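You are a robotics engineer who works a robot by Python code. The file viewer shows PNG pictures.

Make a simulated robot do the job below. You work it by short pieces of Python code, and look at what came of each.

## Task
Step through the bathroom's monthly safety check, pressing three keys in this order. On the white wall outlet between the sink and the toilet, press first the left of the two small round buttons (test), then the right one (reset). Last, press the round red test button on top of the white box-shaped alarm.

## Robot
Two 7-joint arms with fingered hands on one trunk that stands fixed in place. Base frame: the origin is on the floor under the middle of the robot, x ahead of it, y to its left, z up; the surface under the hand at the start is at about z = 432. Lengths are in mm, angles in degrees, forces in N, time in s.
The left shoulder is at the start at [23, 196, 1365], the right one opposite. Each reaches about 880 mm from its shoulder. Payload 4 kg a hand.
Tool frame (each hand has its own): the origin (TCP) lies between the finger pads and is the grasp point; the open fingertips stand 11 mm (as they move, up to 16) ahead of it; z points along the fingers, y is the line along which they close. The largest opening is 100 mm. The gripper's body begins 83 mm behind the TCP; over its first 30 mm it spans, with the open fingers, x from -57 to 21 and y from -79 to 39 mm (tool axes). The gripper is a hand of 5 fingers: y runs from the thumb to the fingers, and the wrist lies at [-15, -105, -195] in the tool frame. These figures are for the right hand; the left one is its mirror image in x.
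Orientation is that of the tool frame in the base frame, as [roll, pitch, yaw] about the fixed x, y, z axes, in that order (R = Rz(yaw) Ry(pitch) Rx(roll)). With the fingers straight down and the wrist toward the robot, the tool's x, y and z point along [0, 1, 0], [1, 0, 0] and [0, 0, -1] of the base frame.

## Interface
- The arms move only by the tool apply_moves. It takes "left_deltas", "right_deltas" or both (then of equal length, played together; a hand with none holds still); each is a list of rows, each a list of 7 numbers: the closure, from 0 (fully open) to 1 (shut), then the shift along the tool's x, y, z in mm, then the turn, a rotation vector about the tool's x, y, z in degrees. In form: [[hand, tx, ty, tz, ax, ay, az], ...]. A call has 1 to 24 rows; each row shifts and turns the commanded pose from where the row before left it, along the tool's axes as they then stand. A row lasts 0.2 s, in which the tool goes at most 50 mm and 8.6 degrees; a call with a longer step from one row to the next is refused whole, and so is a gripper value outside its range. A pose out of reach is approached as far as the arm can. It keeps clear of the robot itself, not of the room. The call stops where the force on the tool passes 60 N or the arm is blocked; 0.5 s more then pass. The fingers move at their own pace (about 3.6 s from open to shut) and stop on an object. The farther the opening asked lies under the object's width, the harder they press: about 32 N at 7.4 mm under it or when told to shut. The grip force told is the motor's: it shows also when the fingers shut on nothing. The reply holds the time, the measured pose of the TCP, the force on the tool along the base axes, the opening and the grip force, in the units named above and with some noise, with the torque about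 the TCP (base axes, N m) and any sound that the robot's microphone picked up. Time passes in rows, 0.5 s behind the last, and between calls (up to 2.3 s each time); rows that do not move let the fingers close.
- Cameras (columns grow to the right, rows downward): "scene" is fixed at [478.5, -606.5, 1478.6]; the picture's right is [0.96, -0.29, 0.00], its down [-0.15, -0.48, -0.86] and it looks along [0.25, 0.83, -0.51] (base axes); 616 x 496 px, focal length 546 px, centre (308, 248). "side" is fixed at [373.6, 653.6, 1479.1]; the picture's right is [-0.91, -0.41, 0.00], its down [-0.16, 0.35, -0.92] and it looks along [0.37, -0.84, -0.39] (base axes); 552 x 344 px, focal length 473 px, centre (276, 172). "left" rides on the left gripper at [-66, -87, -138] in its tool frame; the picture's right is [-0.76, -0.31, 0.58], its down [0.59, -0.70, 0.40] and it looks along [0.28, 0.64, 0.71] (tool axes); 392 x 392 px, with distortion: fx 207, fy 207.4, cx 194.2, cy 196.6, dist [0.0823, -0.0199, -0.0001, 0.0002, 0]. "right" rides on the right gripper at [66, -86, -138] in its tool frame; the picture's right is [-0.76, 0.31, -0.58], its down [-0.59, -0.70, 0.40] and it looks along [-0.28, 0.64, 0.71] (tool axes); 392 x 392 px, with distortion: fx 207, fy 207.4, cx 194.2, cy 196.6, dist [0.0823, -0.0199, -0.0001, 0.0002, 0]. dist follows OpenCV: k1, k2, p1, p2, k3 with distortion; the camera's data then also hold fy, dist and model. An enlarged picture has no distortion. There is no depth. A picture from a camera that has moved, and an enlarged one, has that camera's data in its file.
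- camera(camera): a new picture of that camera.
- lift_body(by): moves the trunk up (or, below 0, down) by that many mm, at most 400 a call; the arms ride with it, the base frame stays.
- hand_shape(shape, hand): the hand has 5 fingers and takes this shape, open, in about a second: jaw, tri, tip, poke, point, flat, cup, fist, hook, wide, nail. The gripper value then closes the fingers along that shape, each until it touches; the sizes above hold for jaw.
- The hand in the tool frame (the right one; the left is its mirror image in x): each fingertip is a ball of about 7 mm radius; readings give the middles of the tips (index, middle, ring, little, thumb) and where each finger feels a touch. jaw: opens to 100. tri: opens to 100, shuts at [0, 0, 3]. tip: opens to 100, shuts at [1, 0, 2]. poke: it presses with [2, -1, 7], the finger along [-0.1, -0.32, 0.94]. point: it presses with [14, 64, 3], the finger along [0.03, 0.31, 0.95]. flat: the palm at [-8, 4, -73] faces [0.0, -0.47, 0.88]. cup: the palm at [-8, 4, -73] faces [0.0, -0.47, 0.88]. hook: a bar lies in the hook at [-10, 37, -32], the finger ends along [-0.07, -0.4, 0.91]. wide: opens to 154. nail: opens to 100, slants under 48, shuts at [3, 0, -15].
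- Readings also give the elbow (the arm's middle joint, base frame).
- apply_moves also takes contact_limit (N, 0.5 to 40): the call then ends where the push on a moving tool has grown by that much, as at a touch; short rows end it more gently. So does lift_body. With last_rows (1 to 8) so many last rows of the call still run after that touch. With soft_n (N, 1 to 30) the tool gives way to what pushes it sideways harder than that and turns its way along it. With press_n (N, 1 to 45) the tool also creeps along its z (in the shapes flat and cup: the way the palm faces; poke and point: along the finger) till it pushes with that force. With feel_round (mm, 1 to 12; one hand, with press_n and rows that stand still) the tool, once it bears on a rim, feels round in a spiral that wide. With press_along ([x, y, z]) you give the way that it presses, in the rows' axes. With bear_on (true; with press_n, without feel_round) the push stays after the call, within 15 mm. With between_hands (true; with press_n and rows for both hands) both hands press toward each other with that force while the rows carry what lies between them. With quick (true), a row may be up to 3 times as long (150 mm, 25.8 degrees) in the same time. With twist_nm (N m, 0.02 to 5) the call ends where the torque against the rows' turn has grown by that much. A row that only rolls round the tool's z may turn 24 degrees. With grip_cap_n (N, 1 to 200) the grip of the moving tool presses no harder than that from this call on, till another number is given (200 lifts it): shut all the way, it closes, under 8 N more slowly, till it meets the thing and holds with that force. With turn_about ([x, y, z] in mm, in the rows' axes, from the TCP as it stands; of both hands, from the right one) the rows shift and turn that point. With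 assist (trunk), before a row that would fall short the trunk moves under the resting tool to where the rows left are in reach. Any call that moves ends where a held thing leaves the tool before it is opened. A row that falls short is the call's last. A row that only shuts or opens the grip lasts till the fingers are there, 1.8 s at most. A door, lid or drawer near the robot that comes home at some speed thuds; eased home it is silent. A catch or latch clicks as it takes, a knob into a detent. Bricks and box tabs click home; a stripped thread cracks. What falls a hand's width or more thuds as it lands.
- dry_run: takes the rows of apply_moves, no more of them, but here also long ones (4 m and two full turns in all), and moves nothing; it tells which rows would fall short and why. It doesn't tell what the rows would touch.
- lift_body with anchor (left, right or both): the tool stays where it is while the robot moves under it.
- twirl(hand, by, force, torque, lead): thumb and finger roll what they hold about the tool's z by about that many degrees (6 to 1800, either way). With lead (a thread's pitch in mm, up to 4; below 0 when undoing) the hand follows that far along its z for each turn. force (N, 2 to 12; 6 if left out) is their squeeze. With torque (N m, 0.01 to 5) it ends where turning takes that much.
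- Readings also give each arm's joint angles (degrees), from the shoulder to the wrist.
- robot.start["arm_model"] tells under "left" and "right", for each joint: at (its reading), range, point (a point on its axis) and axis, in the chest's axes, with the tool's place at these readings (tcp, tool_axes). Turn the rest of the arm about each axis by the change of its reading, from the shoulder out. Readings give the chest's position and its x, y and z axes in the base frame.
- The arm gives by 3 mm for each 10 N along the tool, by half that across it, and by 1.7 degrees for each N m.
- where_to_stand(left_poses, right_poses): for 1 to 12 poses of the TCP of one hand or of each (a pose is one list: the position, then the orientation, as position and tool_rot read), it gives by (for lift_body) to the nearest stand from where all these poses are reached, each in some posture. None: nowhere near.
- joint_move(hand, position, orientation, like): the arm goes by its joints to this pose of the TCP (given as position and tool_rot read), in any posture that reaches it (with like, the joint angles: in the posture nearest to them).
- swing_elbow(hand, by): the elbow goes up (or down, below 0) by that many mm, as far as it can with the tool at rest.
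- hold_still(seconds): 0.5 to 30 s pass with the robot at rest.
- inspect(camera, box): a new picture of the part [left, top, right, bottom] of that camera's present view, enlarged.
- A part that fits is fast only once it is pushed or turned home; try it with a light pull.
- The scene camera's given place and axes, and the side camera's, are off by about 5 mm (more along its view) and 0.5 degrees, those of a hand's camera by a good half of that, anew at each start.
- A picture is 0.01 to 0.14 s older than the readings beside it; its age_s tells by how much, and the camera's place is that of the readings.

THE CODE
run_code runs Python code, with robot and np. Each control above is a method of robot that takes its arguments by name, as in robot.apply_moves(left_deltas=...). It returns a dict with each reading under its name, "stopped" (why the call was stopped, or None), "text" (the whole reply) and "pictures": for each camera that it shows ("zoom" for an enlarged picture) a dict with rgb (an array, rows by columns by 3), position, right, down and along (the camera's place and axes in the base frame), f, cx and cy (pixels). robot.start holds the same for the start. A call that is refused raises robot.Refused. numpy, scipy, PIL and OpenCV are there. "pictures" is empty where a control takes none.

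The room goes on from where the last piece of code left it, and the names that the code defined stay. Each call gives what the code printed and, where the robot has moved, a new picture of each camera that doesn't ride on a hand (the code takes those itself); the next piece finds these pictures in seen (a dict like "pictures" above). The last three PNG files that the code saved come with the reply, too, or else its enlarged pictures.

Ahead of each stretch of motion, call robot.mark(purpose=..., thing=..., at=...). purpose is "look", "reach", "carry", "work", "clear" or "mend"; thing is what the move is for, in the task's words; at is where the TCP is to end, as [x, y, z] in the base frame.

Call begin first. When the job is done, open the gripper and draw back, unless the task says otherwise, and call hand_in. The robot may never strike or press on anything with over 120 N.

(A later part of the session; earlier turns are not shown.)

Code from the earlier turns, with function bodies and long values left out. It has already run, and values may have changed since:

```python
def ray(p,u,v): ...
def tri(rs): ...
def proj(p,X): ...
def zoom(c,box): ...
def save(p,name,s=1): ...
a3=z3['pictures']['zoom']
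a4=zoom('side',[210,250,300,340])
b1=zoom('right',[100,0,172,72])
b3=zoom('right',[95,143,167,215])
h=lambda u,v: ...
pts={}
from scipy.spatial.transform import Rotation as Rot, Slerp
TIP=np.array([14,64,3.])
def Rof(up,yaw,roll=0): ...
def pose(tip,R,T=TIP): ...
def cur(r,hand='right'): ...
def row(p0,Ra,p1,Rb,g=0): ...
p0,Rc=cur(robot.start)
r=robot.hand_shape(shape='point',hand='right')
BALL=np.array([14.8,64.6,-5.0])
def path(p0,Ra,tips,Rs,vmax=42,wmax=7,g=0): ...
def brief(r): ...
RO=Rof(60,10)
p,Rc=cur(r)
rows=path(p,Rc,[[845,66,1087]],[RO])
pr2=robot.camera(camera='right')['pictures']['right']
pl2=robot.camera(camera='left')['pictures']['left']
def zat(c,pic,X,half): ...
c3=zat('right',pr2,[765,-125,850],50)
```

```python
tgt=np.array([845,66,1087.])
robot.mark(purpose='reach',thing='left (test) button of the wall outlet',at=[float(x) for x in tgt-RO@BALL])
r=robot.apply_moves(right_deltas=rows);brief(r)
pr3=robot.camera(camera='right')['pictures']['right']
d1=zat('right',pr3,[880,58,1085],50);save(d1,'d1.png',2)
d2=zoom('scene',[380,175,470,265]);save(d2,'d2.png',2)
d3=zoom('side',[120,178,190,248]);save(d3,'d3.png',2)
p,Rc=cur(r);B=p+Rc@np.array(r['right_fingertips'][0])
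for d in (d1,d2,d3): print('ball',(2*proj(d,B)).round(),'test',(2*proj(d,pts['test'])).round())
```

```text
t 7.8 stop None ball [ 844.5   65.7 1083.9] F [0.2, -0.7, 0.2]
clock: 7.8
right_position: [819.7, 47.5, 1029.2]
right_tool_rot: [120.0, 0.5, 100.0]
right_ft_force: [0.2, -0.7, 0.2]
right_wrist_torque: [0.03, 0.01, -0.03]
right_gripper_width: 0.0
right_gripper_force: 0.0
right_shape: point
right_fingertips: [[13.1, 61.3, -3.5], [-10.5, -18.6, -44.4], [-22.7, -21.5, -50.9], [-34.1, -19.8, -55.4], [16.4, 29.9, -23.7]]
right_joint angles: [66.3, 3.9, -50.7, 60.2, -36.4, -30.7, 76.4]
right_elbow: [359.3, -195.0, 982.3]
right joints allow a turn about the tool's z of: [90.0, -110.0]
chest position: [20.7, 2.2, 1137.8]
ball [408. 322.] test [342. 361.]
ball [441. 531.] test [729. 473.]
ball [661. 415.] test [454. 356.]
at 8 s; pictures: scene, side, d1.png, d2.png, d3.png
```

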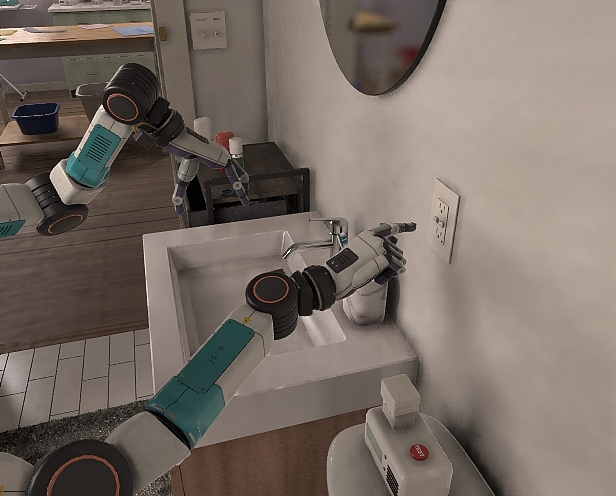

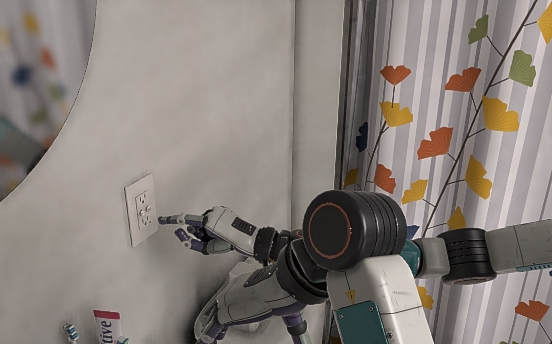

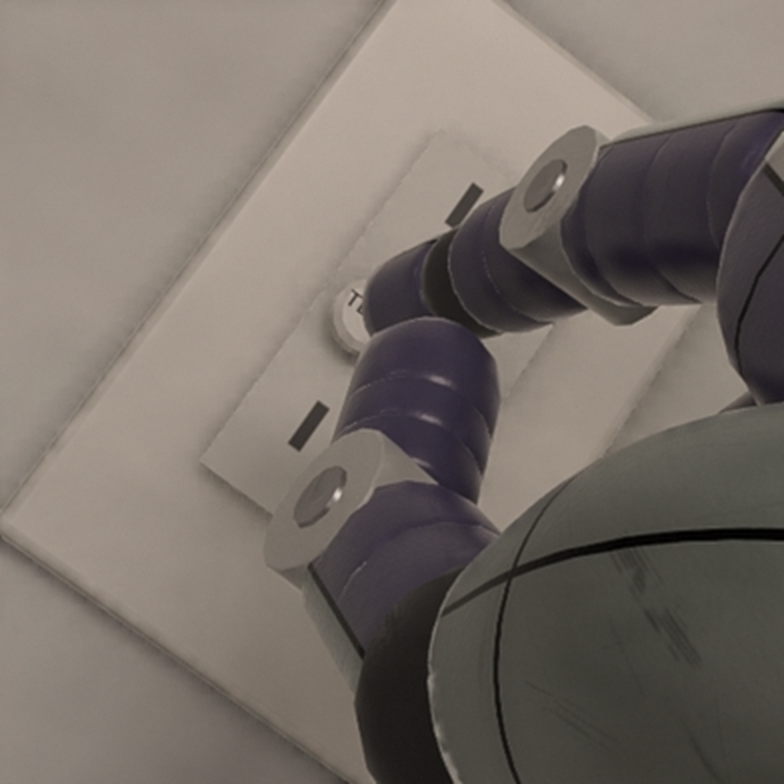

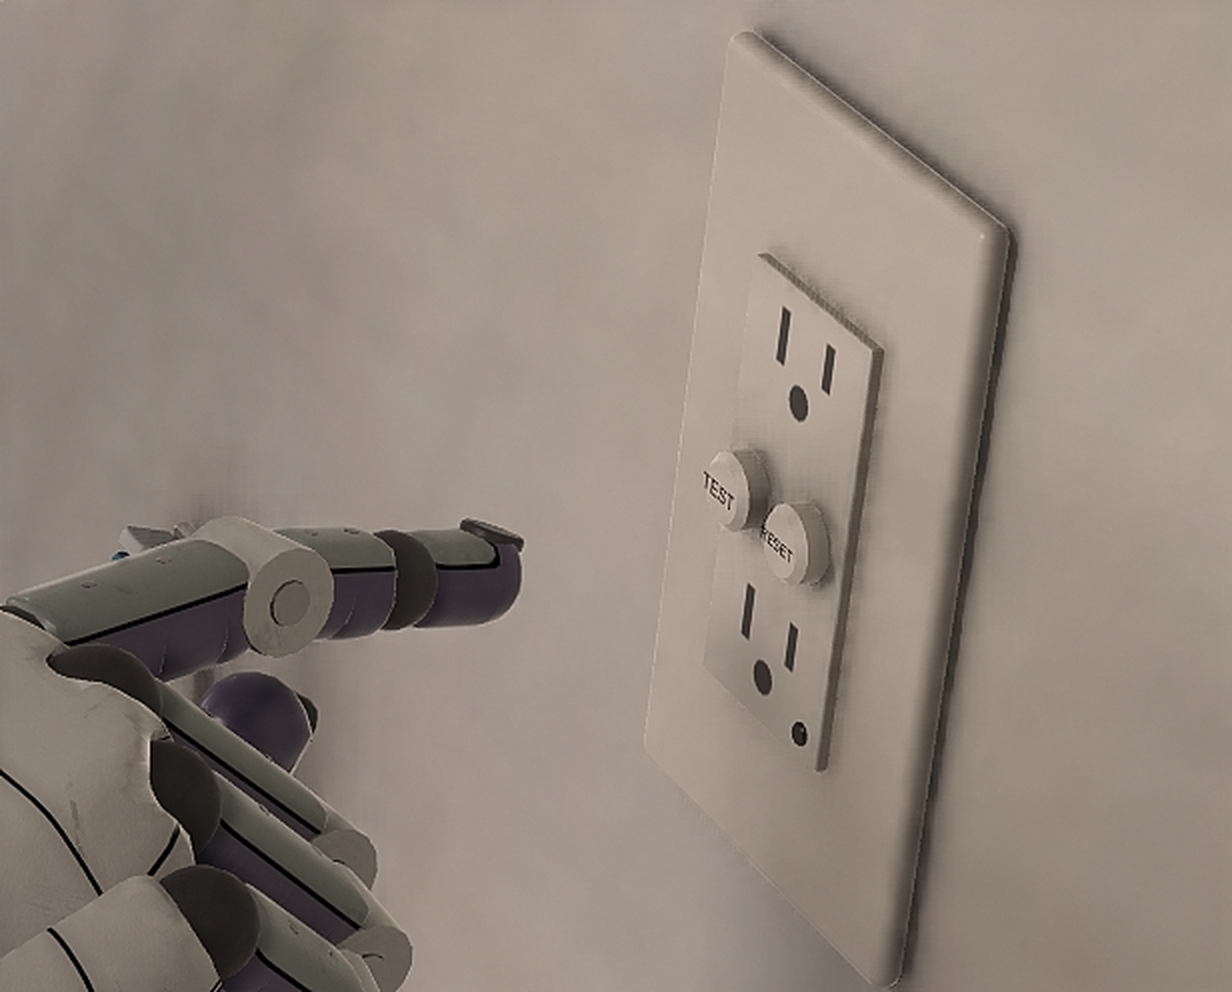

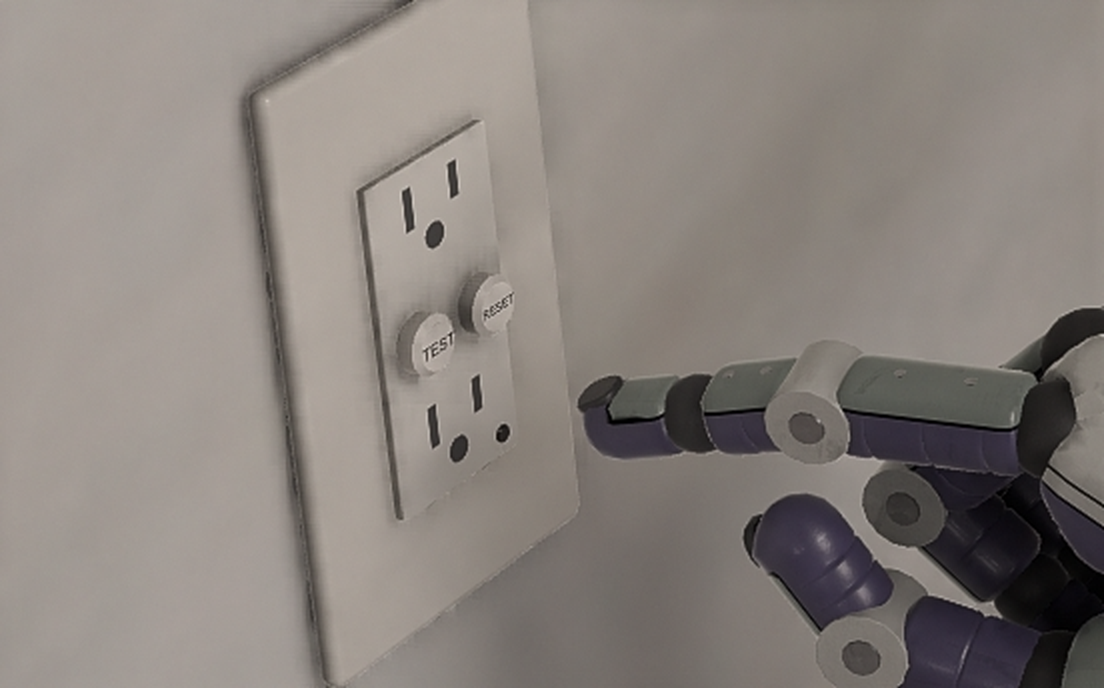

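```python
Bv,e=tri([ray(d2,*h(474,578)),ray(d3,*h(623,418))]);print('ball seen',Bv.round(1),e,'kin',B.round(1))
Tv,e=tri([ray(d2,*h(718,491)),ray(d3,*h(438,347))]);print('test',Tv.round(1),e,(Tv-Bv).round(1))
Rv,e=tri([ray(d2,*h(777,545)),ray(d3,*h(498,306))]);print('reset',Rv.round(1),e,(Rv-Bv).round(1))
Nv,e=tri([ray(d2,*h(492,532)),ray(d3,*h(600,392))]);print('nail',Nv.round(1),e)
print('hand cam only',tri([ray(b1,*h(313,364)),ray(d1,*h(376,317))]), tri([ray(b1,*h(303,456)),ray(d1,*h(308,426))]), tri([ray(b1,*h(388,244)),ray(d1,*h(462,208))]))
print('fixed', tri([ray(d2,*h(748,612)),ray(d3,*h(433,426))]), tri([ray(d2,*h(783,336)),ray(d3,*h(408,209))]))
print('red hand cam',tri([ray(b3,*h(562,459)),ray(c3,*h(503,434))]),tri([ray(b3,*h(562,459)),ray(c3,*h(503,434)),ray(a3,326,336),ray(a4,*h(576,177))]))
print({a:b for a,b in d1.items() if a!='rgb'}, p+Rc@[66,-86,-138])
print(robot.dry_run(right_deltas=[[0]*7])['text'])
```

```text
ball seen [ 851.9   64.6 1078.5] [3.0, 3.0] kin [ 844.5   65.7 1083.9]
test [ 890.3   66.7 1085.6] [3.0, 3.0] [38.4  2.1  7.1]
reset [ 890.3   49.4 1085.7] [3.0, 3.0] [ 38.4 -15.2   7.2]
nail [ 854.9   66.6 1084.2] [2.8, 2.8]
hand cam only (array([ 880.98157027,   65.68719932, 1092.12780411]), [0.8, 0.8]) (array([ 886.59333434,   63.6936726 , 1073.51847877]), [1.3, 1.3]) (array([ 887.570161  ,   63.75529484, 1116.43389868]), [1.1, 1.1])
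fixed (array([ 896.10064145,   63.82446721, 1066.60784569]), [3.1, 3.1]) (array([ 895.69836521,   63.94966815, 1110.78089101]), [3.1, 3.1])
red hand cam (array([ 770.47668819, -156.70964496,  857.89622573]), [0.2, 0.2]) (array([ 777.3953193 , -158.10214974,  850.26611861]), [1.3, 2.1, 2.7, 1.5])
{'position': array([ 646.9,   85.3, 1024.4]), 'right': array([-0.2095, -0.801 ,  0.5609]), 'down': array([ 0.0962, -0.5877, -0.8033]), 'along': array([ 0.9731, -0.1143,  0.2001]), 'f': 815.3, 'cx': 173.5, 'cy': 229.1, 'age_s': 0.03} [ 648.20536723   84.22793068 1023.14607252]
every row is in reach
right fingertips at the last pose, as now bent (base frame): [[847.0, 66.0, 1081.0], [775.0, 29.0, 1032.0], [772.0, 15.0, 1032.0], [771.0, 3.0, 1037.0], [813.0, 63.0, 1064.0]]
at 8 s; pictures: scene, side
```

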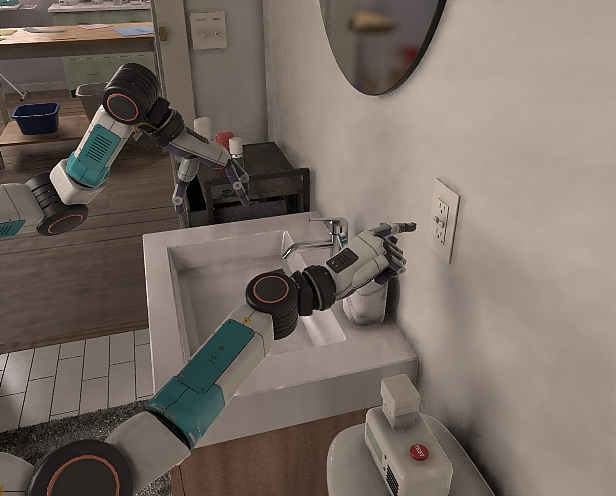

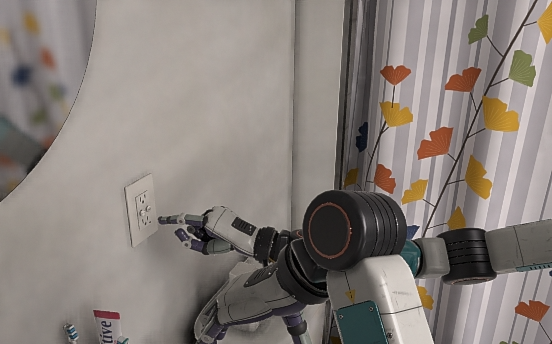

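```python
BALL=np.array(r['right_fingertips'][0])
def srows(steps,R): return [[0.]+[float(x) for x in R.T@np.array(s,float)]+[0.,0.,0.] for s in steps]
steps=[[6,.5,2.5],[9,.7,3],[7,.4,1.2],[4,0,0]]
robot.mark(purpose='reach',thing='left (test) button of the wall outlet',at=[float(x) for x in p+np.sum(steps,0)])
r=robot.apply_moves(right_deltas=srows(steps,RO));brief(r)
def look():
    global d2,d3
    d2=zoom('scene',[396,178,480,262]);save(d2,'d2.png',2)
    d3=zoom('side',[120,184,178,242]);save(d3,'d3.png',2)
look()
```

```text
t 9.2 stop None ball [ 871.    70.4 1089.1] F [-0.2, -0.1, -1.0]
clock: 9.2
right_position: [846.1, 52.2, 1034.4]
right_tool_rot: [120.1, 0.4, 100.2]
right_ft_force: [-0.2, -0.1, -1.0]
right_wrist_torque: [0.0, -0.01, 0.03]
right_gripper_width: 0.0
right_gripper_force: 0.0
right_shape: point
right_fingertips: [[13.1, 61.3, -3.5], [-10.5, -18.6, -44.4], [-22.7, -21.5, -50.9], [-34.1, -19.8, -55.4], [16.4, 29.9, -23.7]]
right_joint angles: [70.2, -0.7, -48.4, 48.3, -41.9, -24.8, 81.2]
right_elbow: [365.4, -170.0, 1005.9]
right joints allow a turn about the tool's z of: [60.0, -80.0]
chest position: [20.5, 2.3, 1137.7]
at 9 s; pictures: scene, side, d2.png, d3.png
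```

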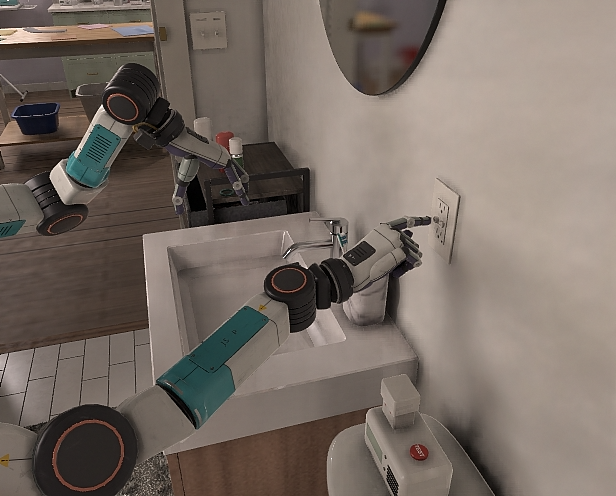

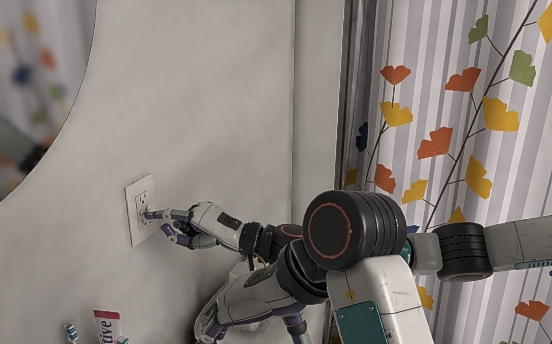

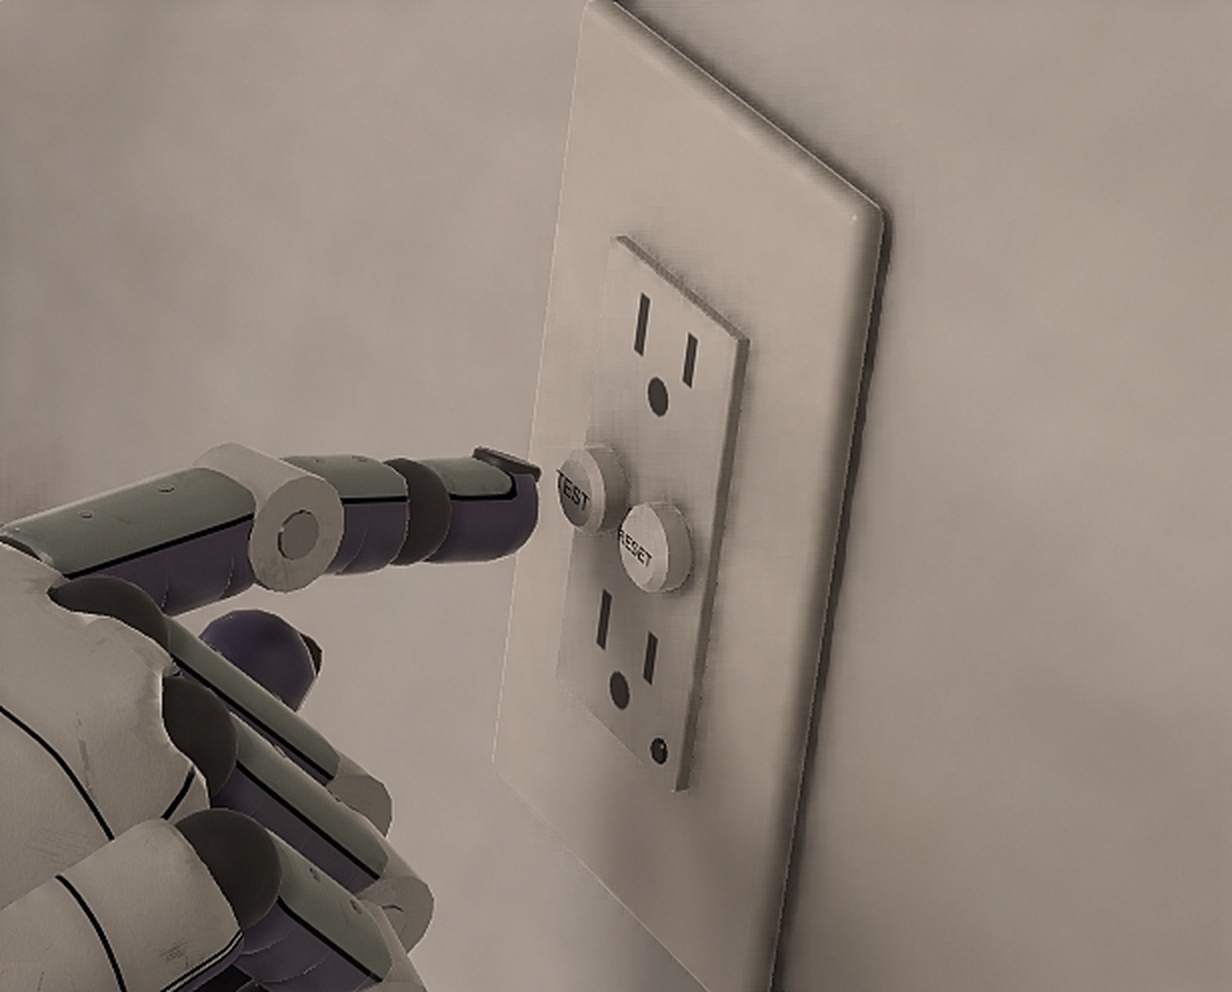

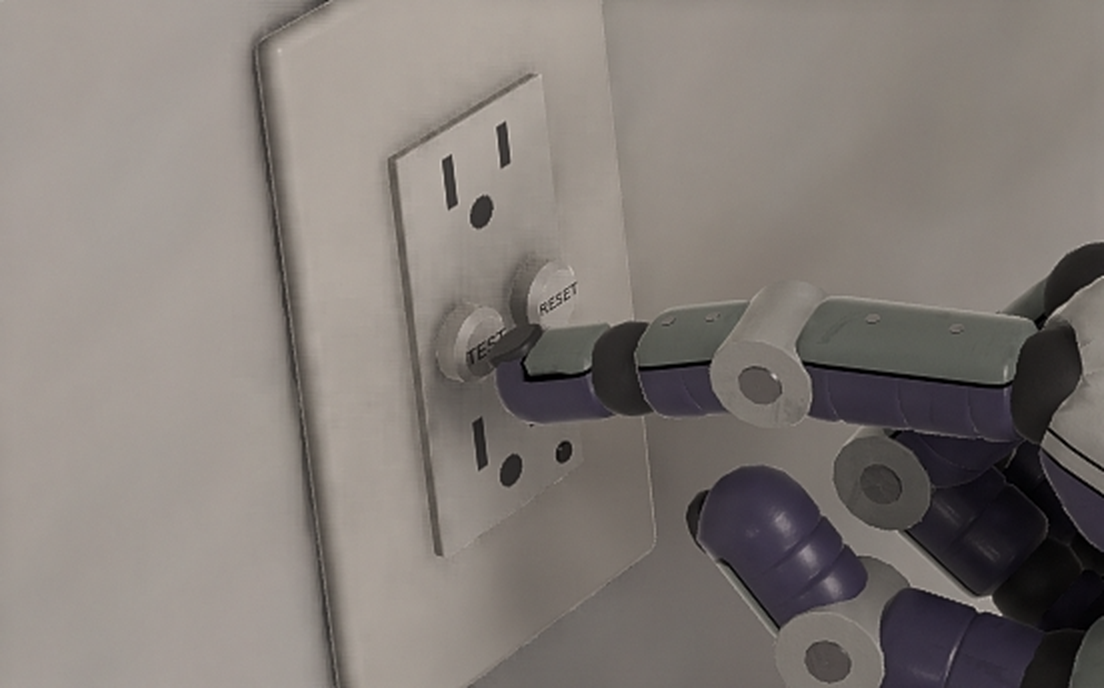

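```python
Bv,e=tri([ray(d2,*h(487,509)),ray(d3,*h(544,374))]);print('ball seen',Bv.round(1),e)
Tv,e=tri([ray(d2,*h(573,491)),ray(d3,*h(486,349))]);print('test',Tv.round(1),e,(Tv-Bv).round(1))
Nv,e=tri([ray(d2,*h(507,461)),ray(d3,*h(516,342))]);print('nail',Nv.round(1),e)
```

```text
ball seen [ 878.7   67.8 1084.1] [3.1, 3.1]
test [ 890.3   66.6 1085.4] [2.8, 2.8] [11.7 -1.2  1.3]
nail [ 881.8   69.7 1089.8] [2.9, 2.9]
at 9 s; pictures: none, as the robot has not moved
```

```python
p,Rc=cur(r)
steps=[[2,-.8,.5],[2,-.8,.5]]+[[1,0,0]]*10
robot.mark(purpose='work',thing='left (test) button of the wall outlet',at=[float(x) for x in p+[9,-1.6,1]])
r=robot.apply_moves(right_deltas=srows(steps,RO),contact_limit=8);brief(r)
look()
```

```text
t 12.2 stop stopped in row 12 (right hand): the force on the tool changed by as much as was asked; the commanded pose now lies on the row's line, as far along as the tool got ball [ 878.5   67.  1094.1] F [-2.6, -0.3, 0.8]
clock: 12.2
right_position: [853.9, 48.2, 1036.9]
right_tool_rot: [119.7, 0.2, 100.3]
right_ft_force: [-2.6, -0.3, 0.8]
right_wrist_torque: [0.03, -0.14, 0.03]
right_gripper_width: 93.3
right_gripper_force: 0.1
right_shape: point
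right_fingertips: [[13.9, 63.4, -4.4], [-10.5, -18.6, -44.4], [-22.7, -21.5, -50.9], [-34.1, -19.8, -55.4], [16.4, 29.9, -23.7]]
right_touch: [[13.1, 68.5, -0.2], -, -, -, -]
right_joint angles: [71.5, -2.4, -46.6, 43.2, -47.3, -21.8, 85.5]
right_elbow: [369.4, -161.4, 1012.9]
right joints allow a turn about the tool's z of: [50.0, -70.0]
chest position: [19.1, 3.0, 1138.1]
heard: click
stopped in row 12 (right hand): the force on the tool changed by as much as was asked; the commanded pose now lies on the row's line, as far along as the tool got
at 12 s; pictures: scene, side, d2.png, d3.png
```

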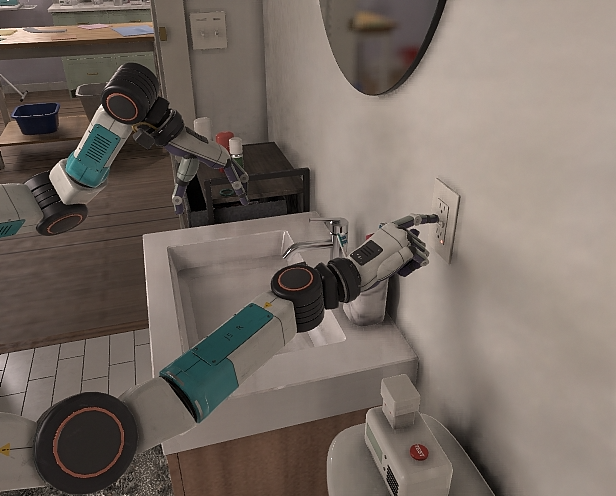

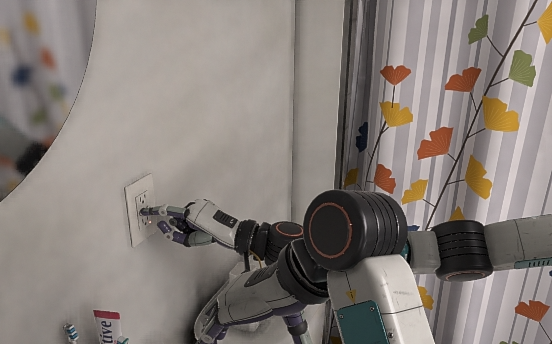

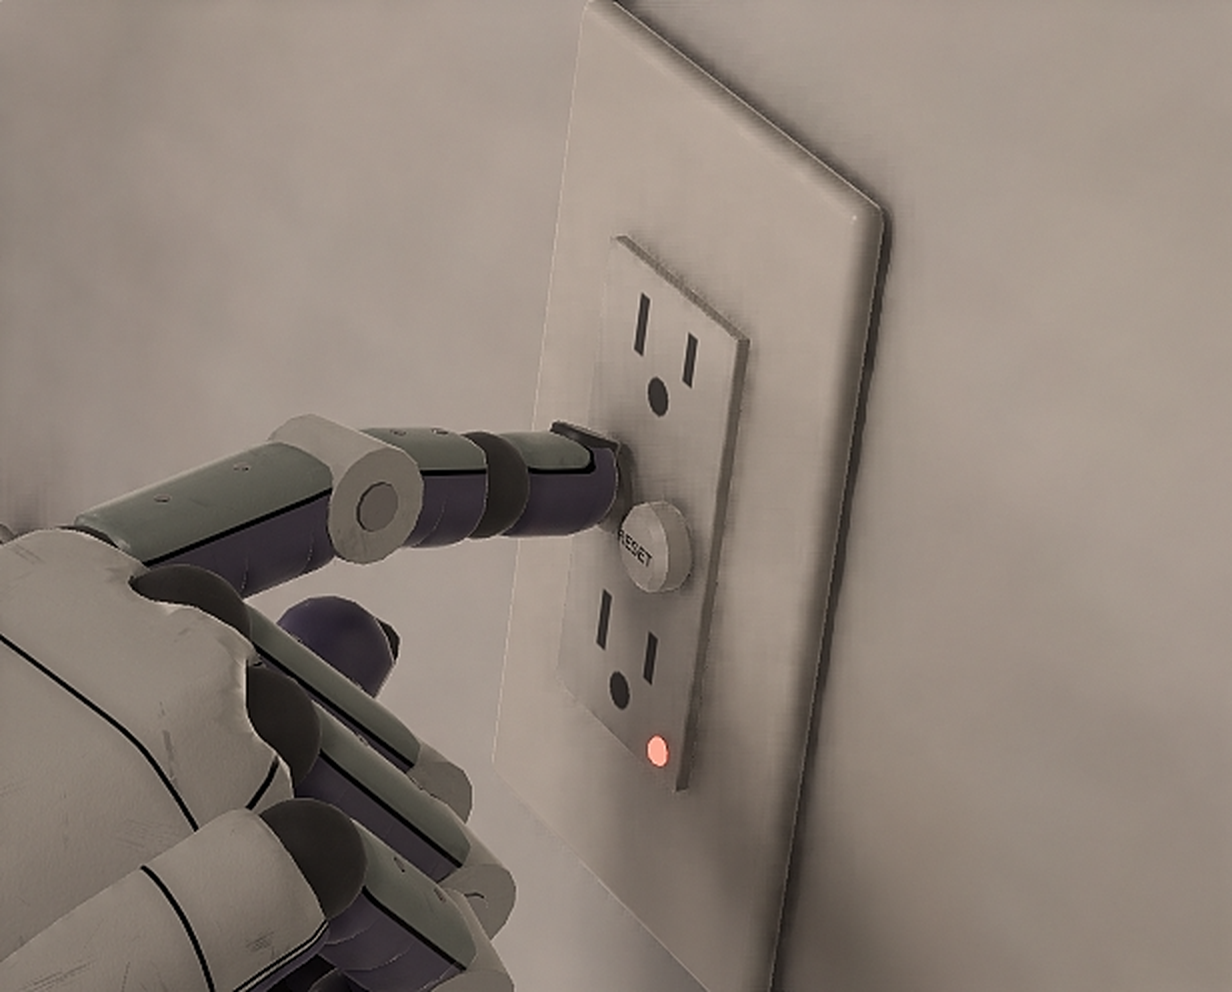

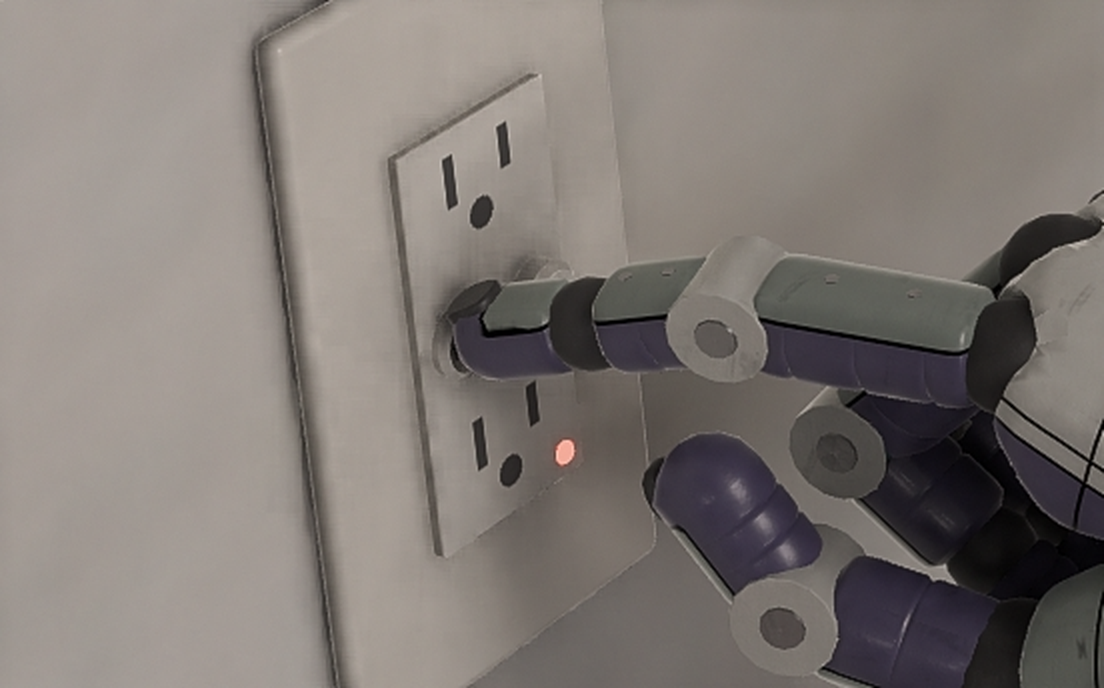

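```python
p,Rc=cur(r)
steps=[[-5,0,0],[-5,-1,-.3],[-2,-6,-.7],[1,-7,-.5],[1.5,-3.2,0]]
robot.mark(purpose='reach',thing='right (reset) button of the wall outlet',at=[float(x) for x in p+np.sum(steps,0)])
r=robot.apply_moves(right_deltas=srows(steps,RO));brief(r)
look()
```

```text
t 14.3 stop None ball [ 875.5   49.1 1089. ] F [-0.6, -0.7, -0.1]
clock: 14.3
right_position: [849.7, 29.9, 1033.5]
right_tool_rot: [120.2, 0.1, 100.3]
right_ft_force: [-0.6, -0.7, -0.1]
right_wrist_torque: [0.02, -0.02, 0.0]
right_gripper_width: 0.0
right_gripper_force: 0.0
right_shape: point
right_fingertips: [[14.2, 62.5, -3.0], [-10.5, -18.6, -44.4], [-22.7, -21.5, -50.9], [-34.1, -19.8, -55.4], [16.4, 29.9, -23.7]]
right_joint angles: [69.4, 1.5, -47.1, 49.6, -40.6, -23.1, 79.8]
right_elbow: [367.6, -183.0, 999.5]
right joints allow a turn about the tool's z of: [70.0, -80.0]
chest position: [20.8, 2.4, 1137.5]
at 14 s; pictures: scene, side, d2.png, d3.png
```

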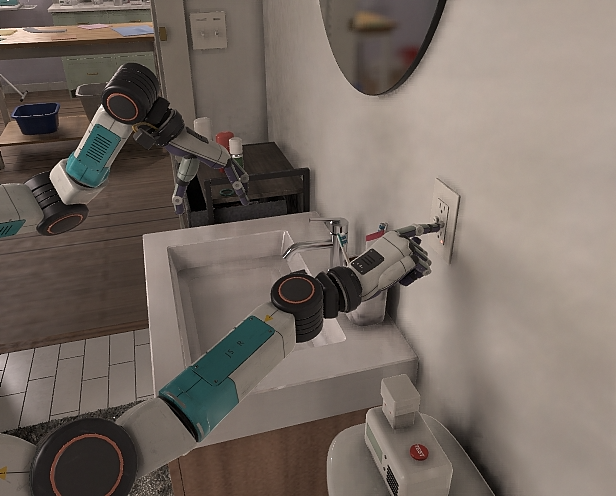

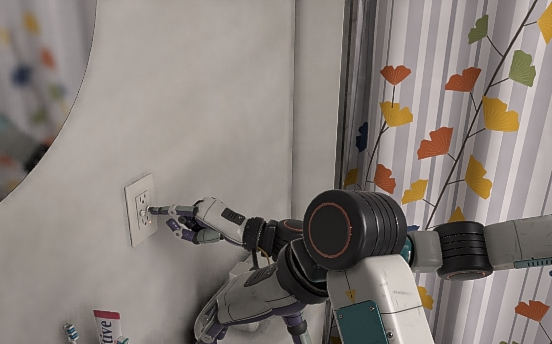

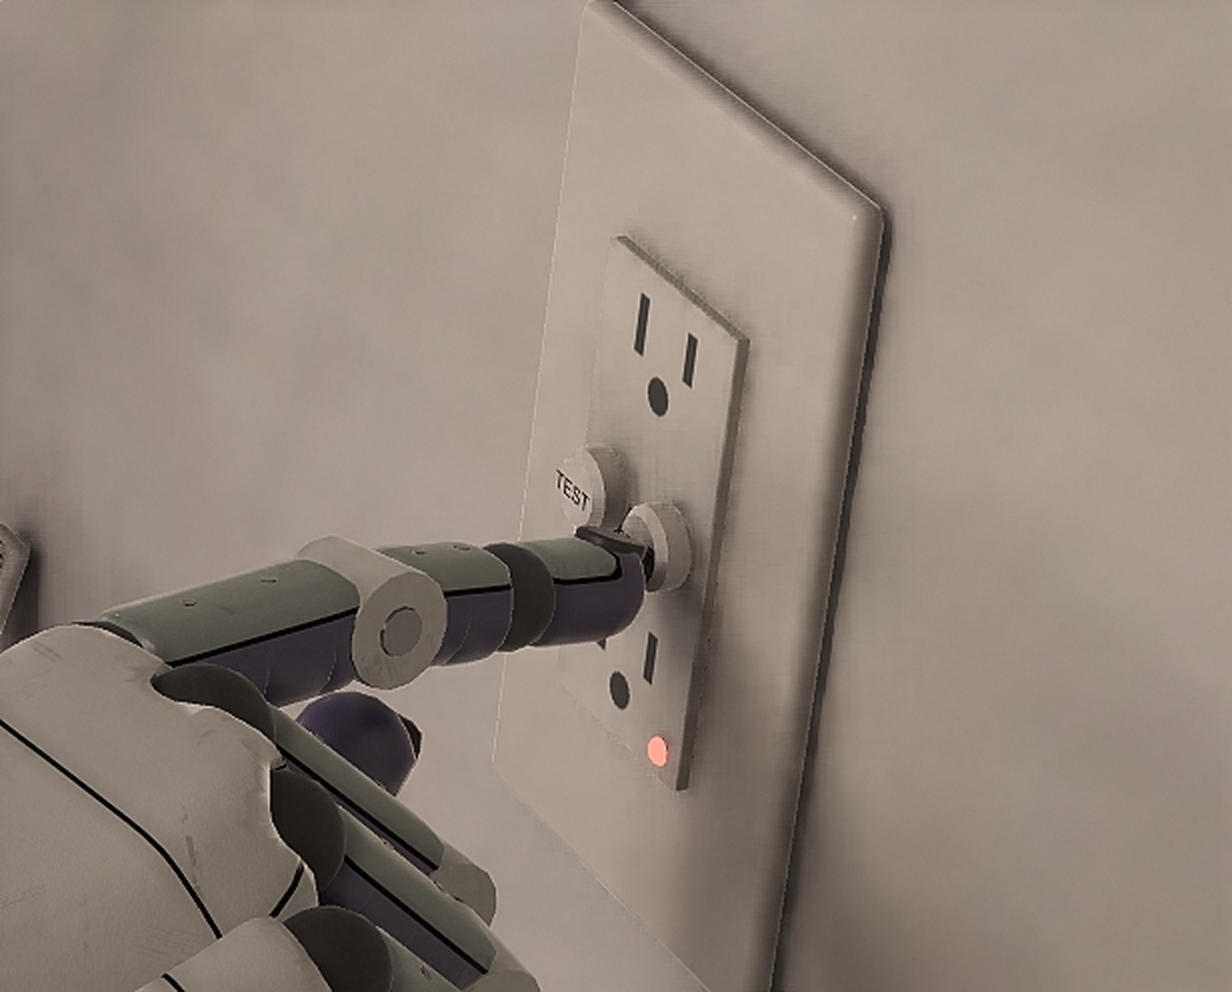

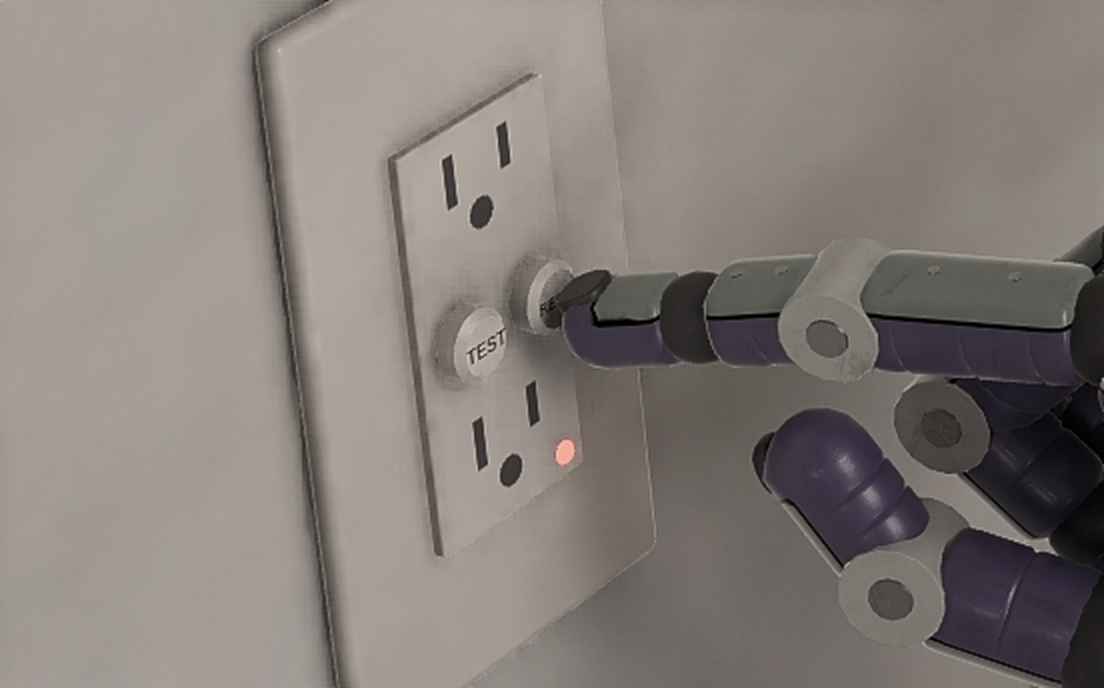

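```python
Bv,e=tri([ray(d2,*h(591,590)),ray(d3,*h(610,321))]);off=Rv-Bv;print('offset',off.round(1))
p,Rc=cur(r)
steps=[[.5,float(np.clip(off[1]*.7,0,2)),float(np.clip(off[2]*.4,0,1))]]+[[1,0,0]]*11
robot.mark(purpose='work',thing='right (reset) button of the wall outlet',at=[float(x) for x in p+[5,steps[0][1],steps[0][2]]])
r=robot.apply_moves(right_deltas=srows(steps,RO),contact_limit=8);brief(r)
look()
```

```text
offset [7.3 2.7 3.6]
t 16.6 stop stopped in row 9 (right hand): the force on the tool changed by as much as was asked; the commanded pose now lies on the row's line, as far along as the tool got ball [ 878.8   50.8 1091.1] F [-3.0, 0.0, 0.0]
clock: 16.6
right_position: [853.4, 31.5, 1035.4]
right_tool_rot: [119.8, 0.2, 100.4]
right_ft_force: [-3.0, 0.0, 0.0]
right_wrist_torque: [-0.06, -0.19, 0.08]
right_gripper_width: 0.0
right_gripper_force: 0.1
right_shape: point
right_fingertips: [[14.2, 62.5, -3.0], [-10.5, -18.6, -44.4], [-22.7, -21.5, -50.9], [-34.1, -19.8, -55.4], [16.4, 29.9, -23.7]]
right_touch: [[9.6, 69.8, 1.1], -, -, -, -]
right_joint angles: [69.9, 0.3, -45.9, 47.1, -43.6, -21.6, 81.7]
right_elbow: [367.0, -177.2, 1005.9]
right joints allow a turn about the tool's z of: [60.0, -70.0]
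chest position: [20.6, 2.4, 1138.0]
heard: click
stopped in row 9 (right hand): the force on the tool changed by as much as was asked; the commanded pose now lies on the row's line, as far along as the tool got
at 17 s; pictures: scene, side, d2.png, d3.png
```

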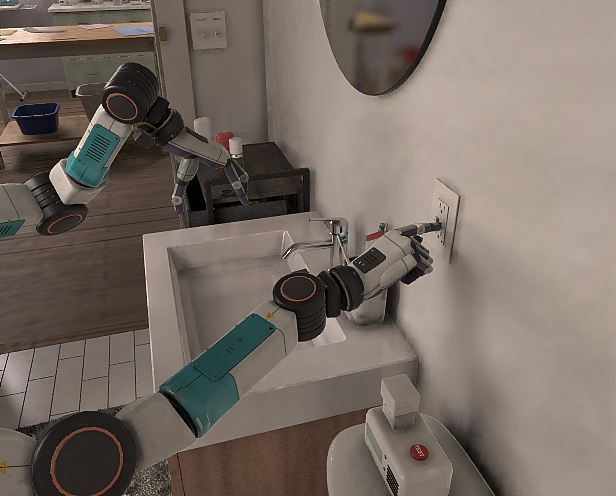

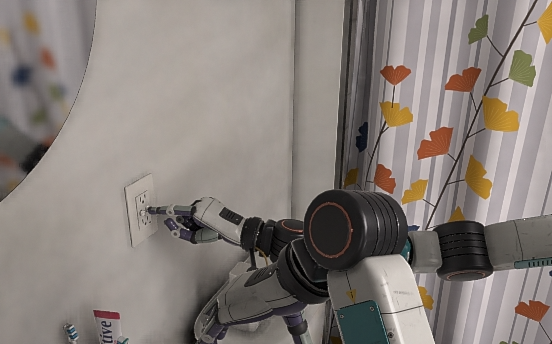

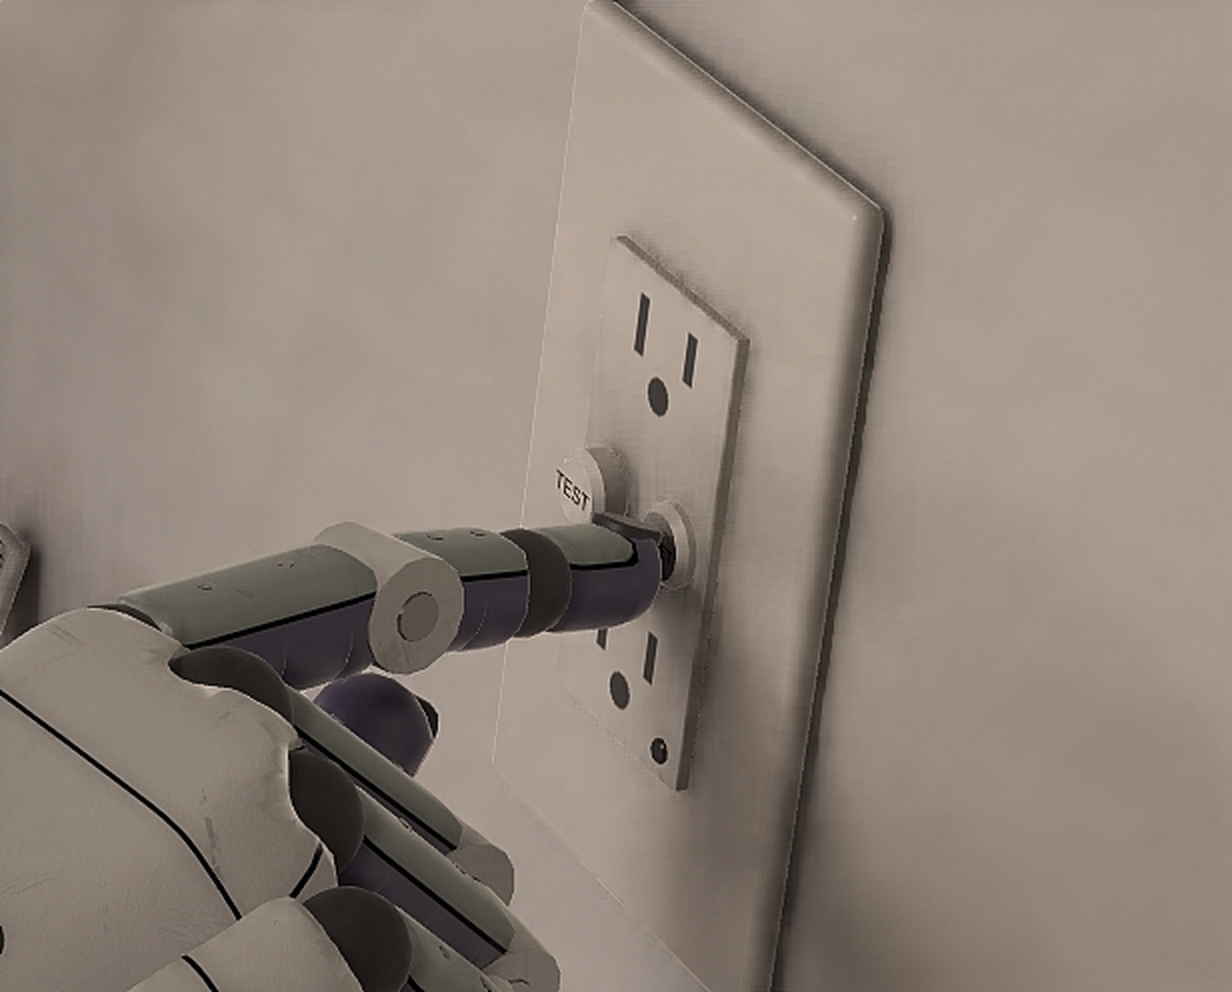

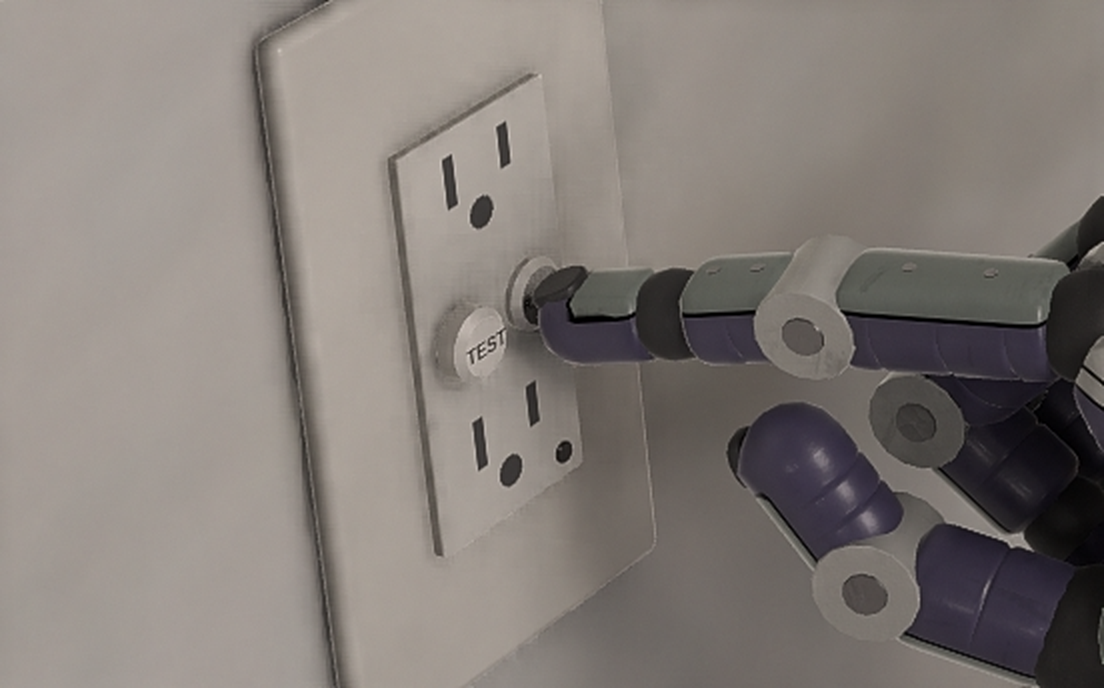

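```python
BALL=np.array(r['right_fingertips'][0]);p,Rc=cur(r);B=p+Rc@BALL
RA=Rof(-10,0);RED=np.array([770.5,-157,856.])
rows=path(p,Rc,[B+[-25,0,0],[785,-125,990],RED+[0,0,75],RED+[0,0,30]],[Rc,Rof(8,2),RA,RA],vmax=42,wmax=7.5)
print(len(rows));print(robot.dry_run(right_deltas=rows+srows([[0,0,-35]],RA))['text'])
HP=np.array([BALL,[66,-86,-138],[-15,-105,-195],[27,-53,-60],[-58,-53,-60],[27,30,-20],[-58,30,-15],[45,-20,-60]])
q,Rq=p.copy(),Rc.copy()
lo,hi=np.array([750,-112,800]),np.array([798,-62,912])
for w in rows:
    q=q+Rq@np.array(w[1:4]);Rq=Rq@Rot.from_rotvec(w[4:],degrees=True).as_matrix()
    X=q+HP@Rq.T;d=np.linalg.norm(np.maximum(0,np.maximum(lo-X,X-hi)),axis=1)
    print(X[0].round(),d.min().round(),d.argmin())
```

```text
14
every row is in reach
right fingertips at the last pose, as now bent (base frame): [[768.0, -156.0, 849.0], [696.0, -180.0, 905.0], [694.0, -193.0, 911.0], [697.0, -204.0, 915.0], [741.0, -153.0, 876.0]]
[ 864.   51. 1091.] 110.0 4
[ 848.   50. 1091.] 114.0 4
[ 833.   39. 1086.] 122.0 4
[ 821.   18. 1077.] 131.0 4
[ 812.   -9. 1064.] 138.0 4
[ 805.  -40. 1048.] 129.0 6
[ 799.  -71. 1031.] 119.0 0
[ 793.  -99. 1012.] 100.0 0
[ 787. -121.  994.] 83.0 0
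[ 779. -137.  976.] 69.0 0
[ 773. -152.  954.] 58.0 0
[ 770. -157.  926.] 47.0 0
[ 770. -157.  900.] 35.0 5
[ 770. -157.  886.] 33.0 5
at 17 s; pictures: scene, side
```

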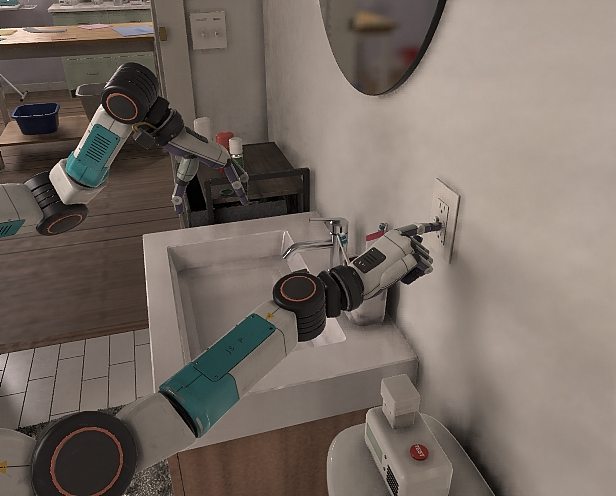

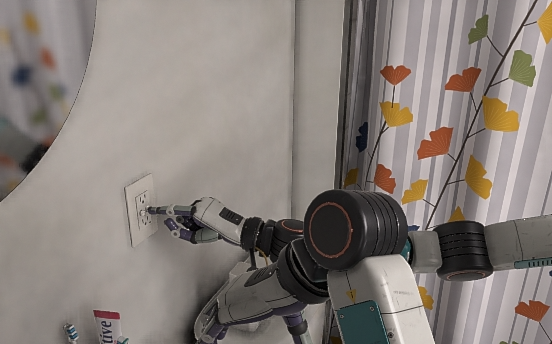

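```python
robot.mark(purpose='reach',thing='round red test button on top of the alarm',at=[float(x) for x in RED+[0,0,30]-RA@BALL])
r=robot.apply_moves(right_deltas=rows);brief(r)
p,Rc=cur(r);B=p+Rc@np.array(r['right_fingertips'][0])
def look2():
    global e1,e2,e3
    e1=zoom('scene',[355,376,475,496]);save(e1,'e1.png',2)
    pr=robot.camera(camera='right')['pictures']['right']
    e2=zat('right',pr,[755,-140,850],65);save(e2,'e2.png',2)
    e3=zoom('side',[210,225,310,325]);save(e3,'e3.png',2)
look2()
for d in (e1,e2,e3): print('ball',(2*proj(d,B)).round(),'red',(2*proj(d,RED)).round())
```

```text
t 19.9 stop None ball [ 769.5 -155.5  886.2] F [-0.7, -0.2, -0.8]
clock: 19.9
right_position: [707.4, -169.7, 892.5]
right_tool_rot: [-169.8, -0.1, 89.6]
right_ft_force: [-0.7, -0.2, -0.8]
right_wrist_torque: [-0.01, 0.0, 0.02]
right_gripper_width: 93.1
right_gripper_force: 0.0
right_shape: point
right_fingertips: [[14.6, 62.1, -4.7], [-10.5, -18.6, -44.4], [-22.7, -21.5, -50.9], [-34.1, -19.8, -55.4], [16.4, 29.9, -23.7]]
right_joint angles: [74.0, 22.4, -51.0, 61.1, 45.0, -81.1, 27.1]
right_elbow: [361.7, -303.0, 1031.4]
right joints allow a turn about the tool's z of: [70.0, -60.0]
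chest position: [20.6, -0.0, 1139.4]
ball [632. 460.] red [623. 590.]
ball [596. 316.] red [515. 375.]
ball [560. 251.] red [560. 325.]
at 20 s; pictures: scene, side, e1.png, e2.png, e3.png
```

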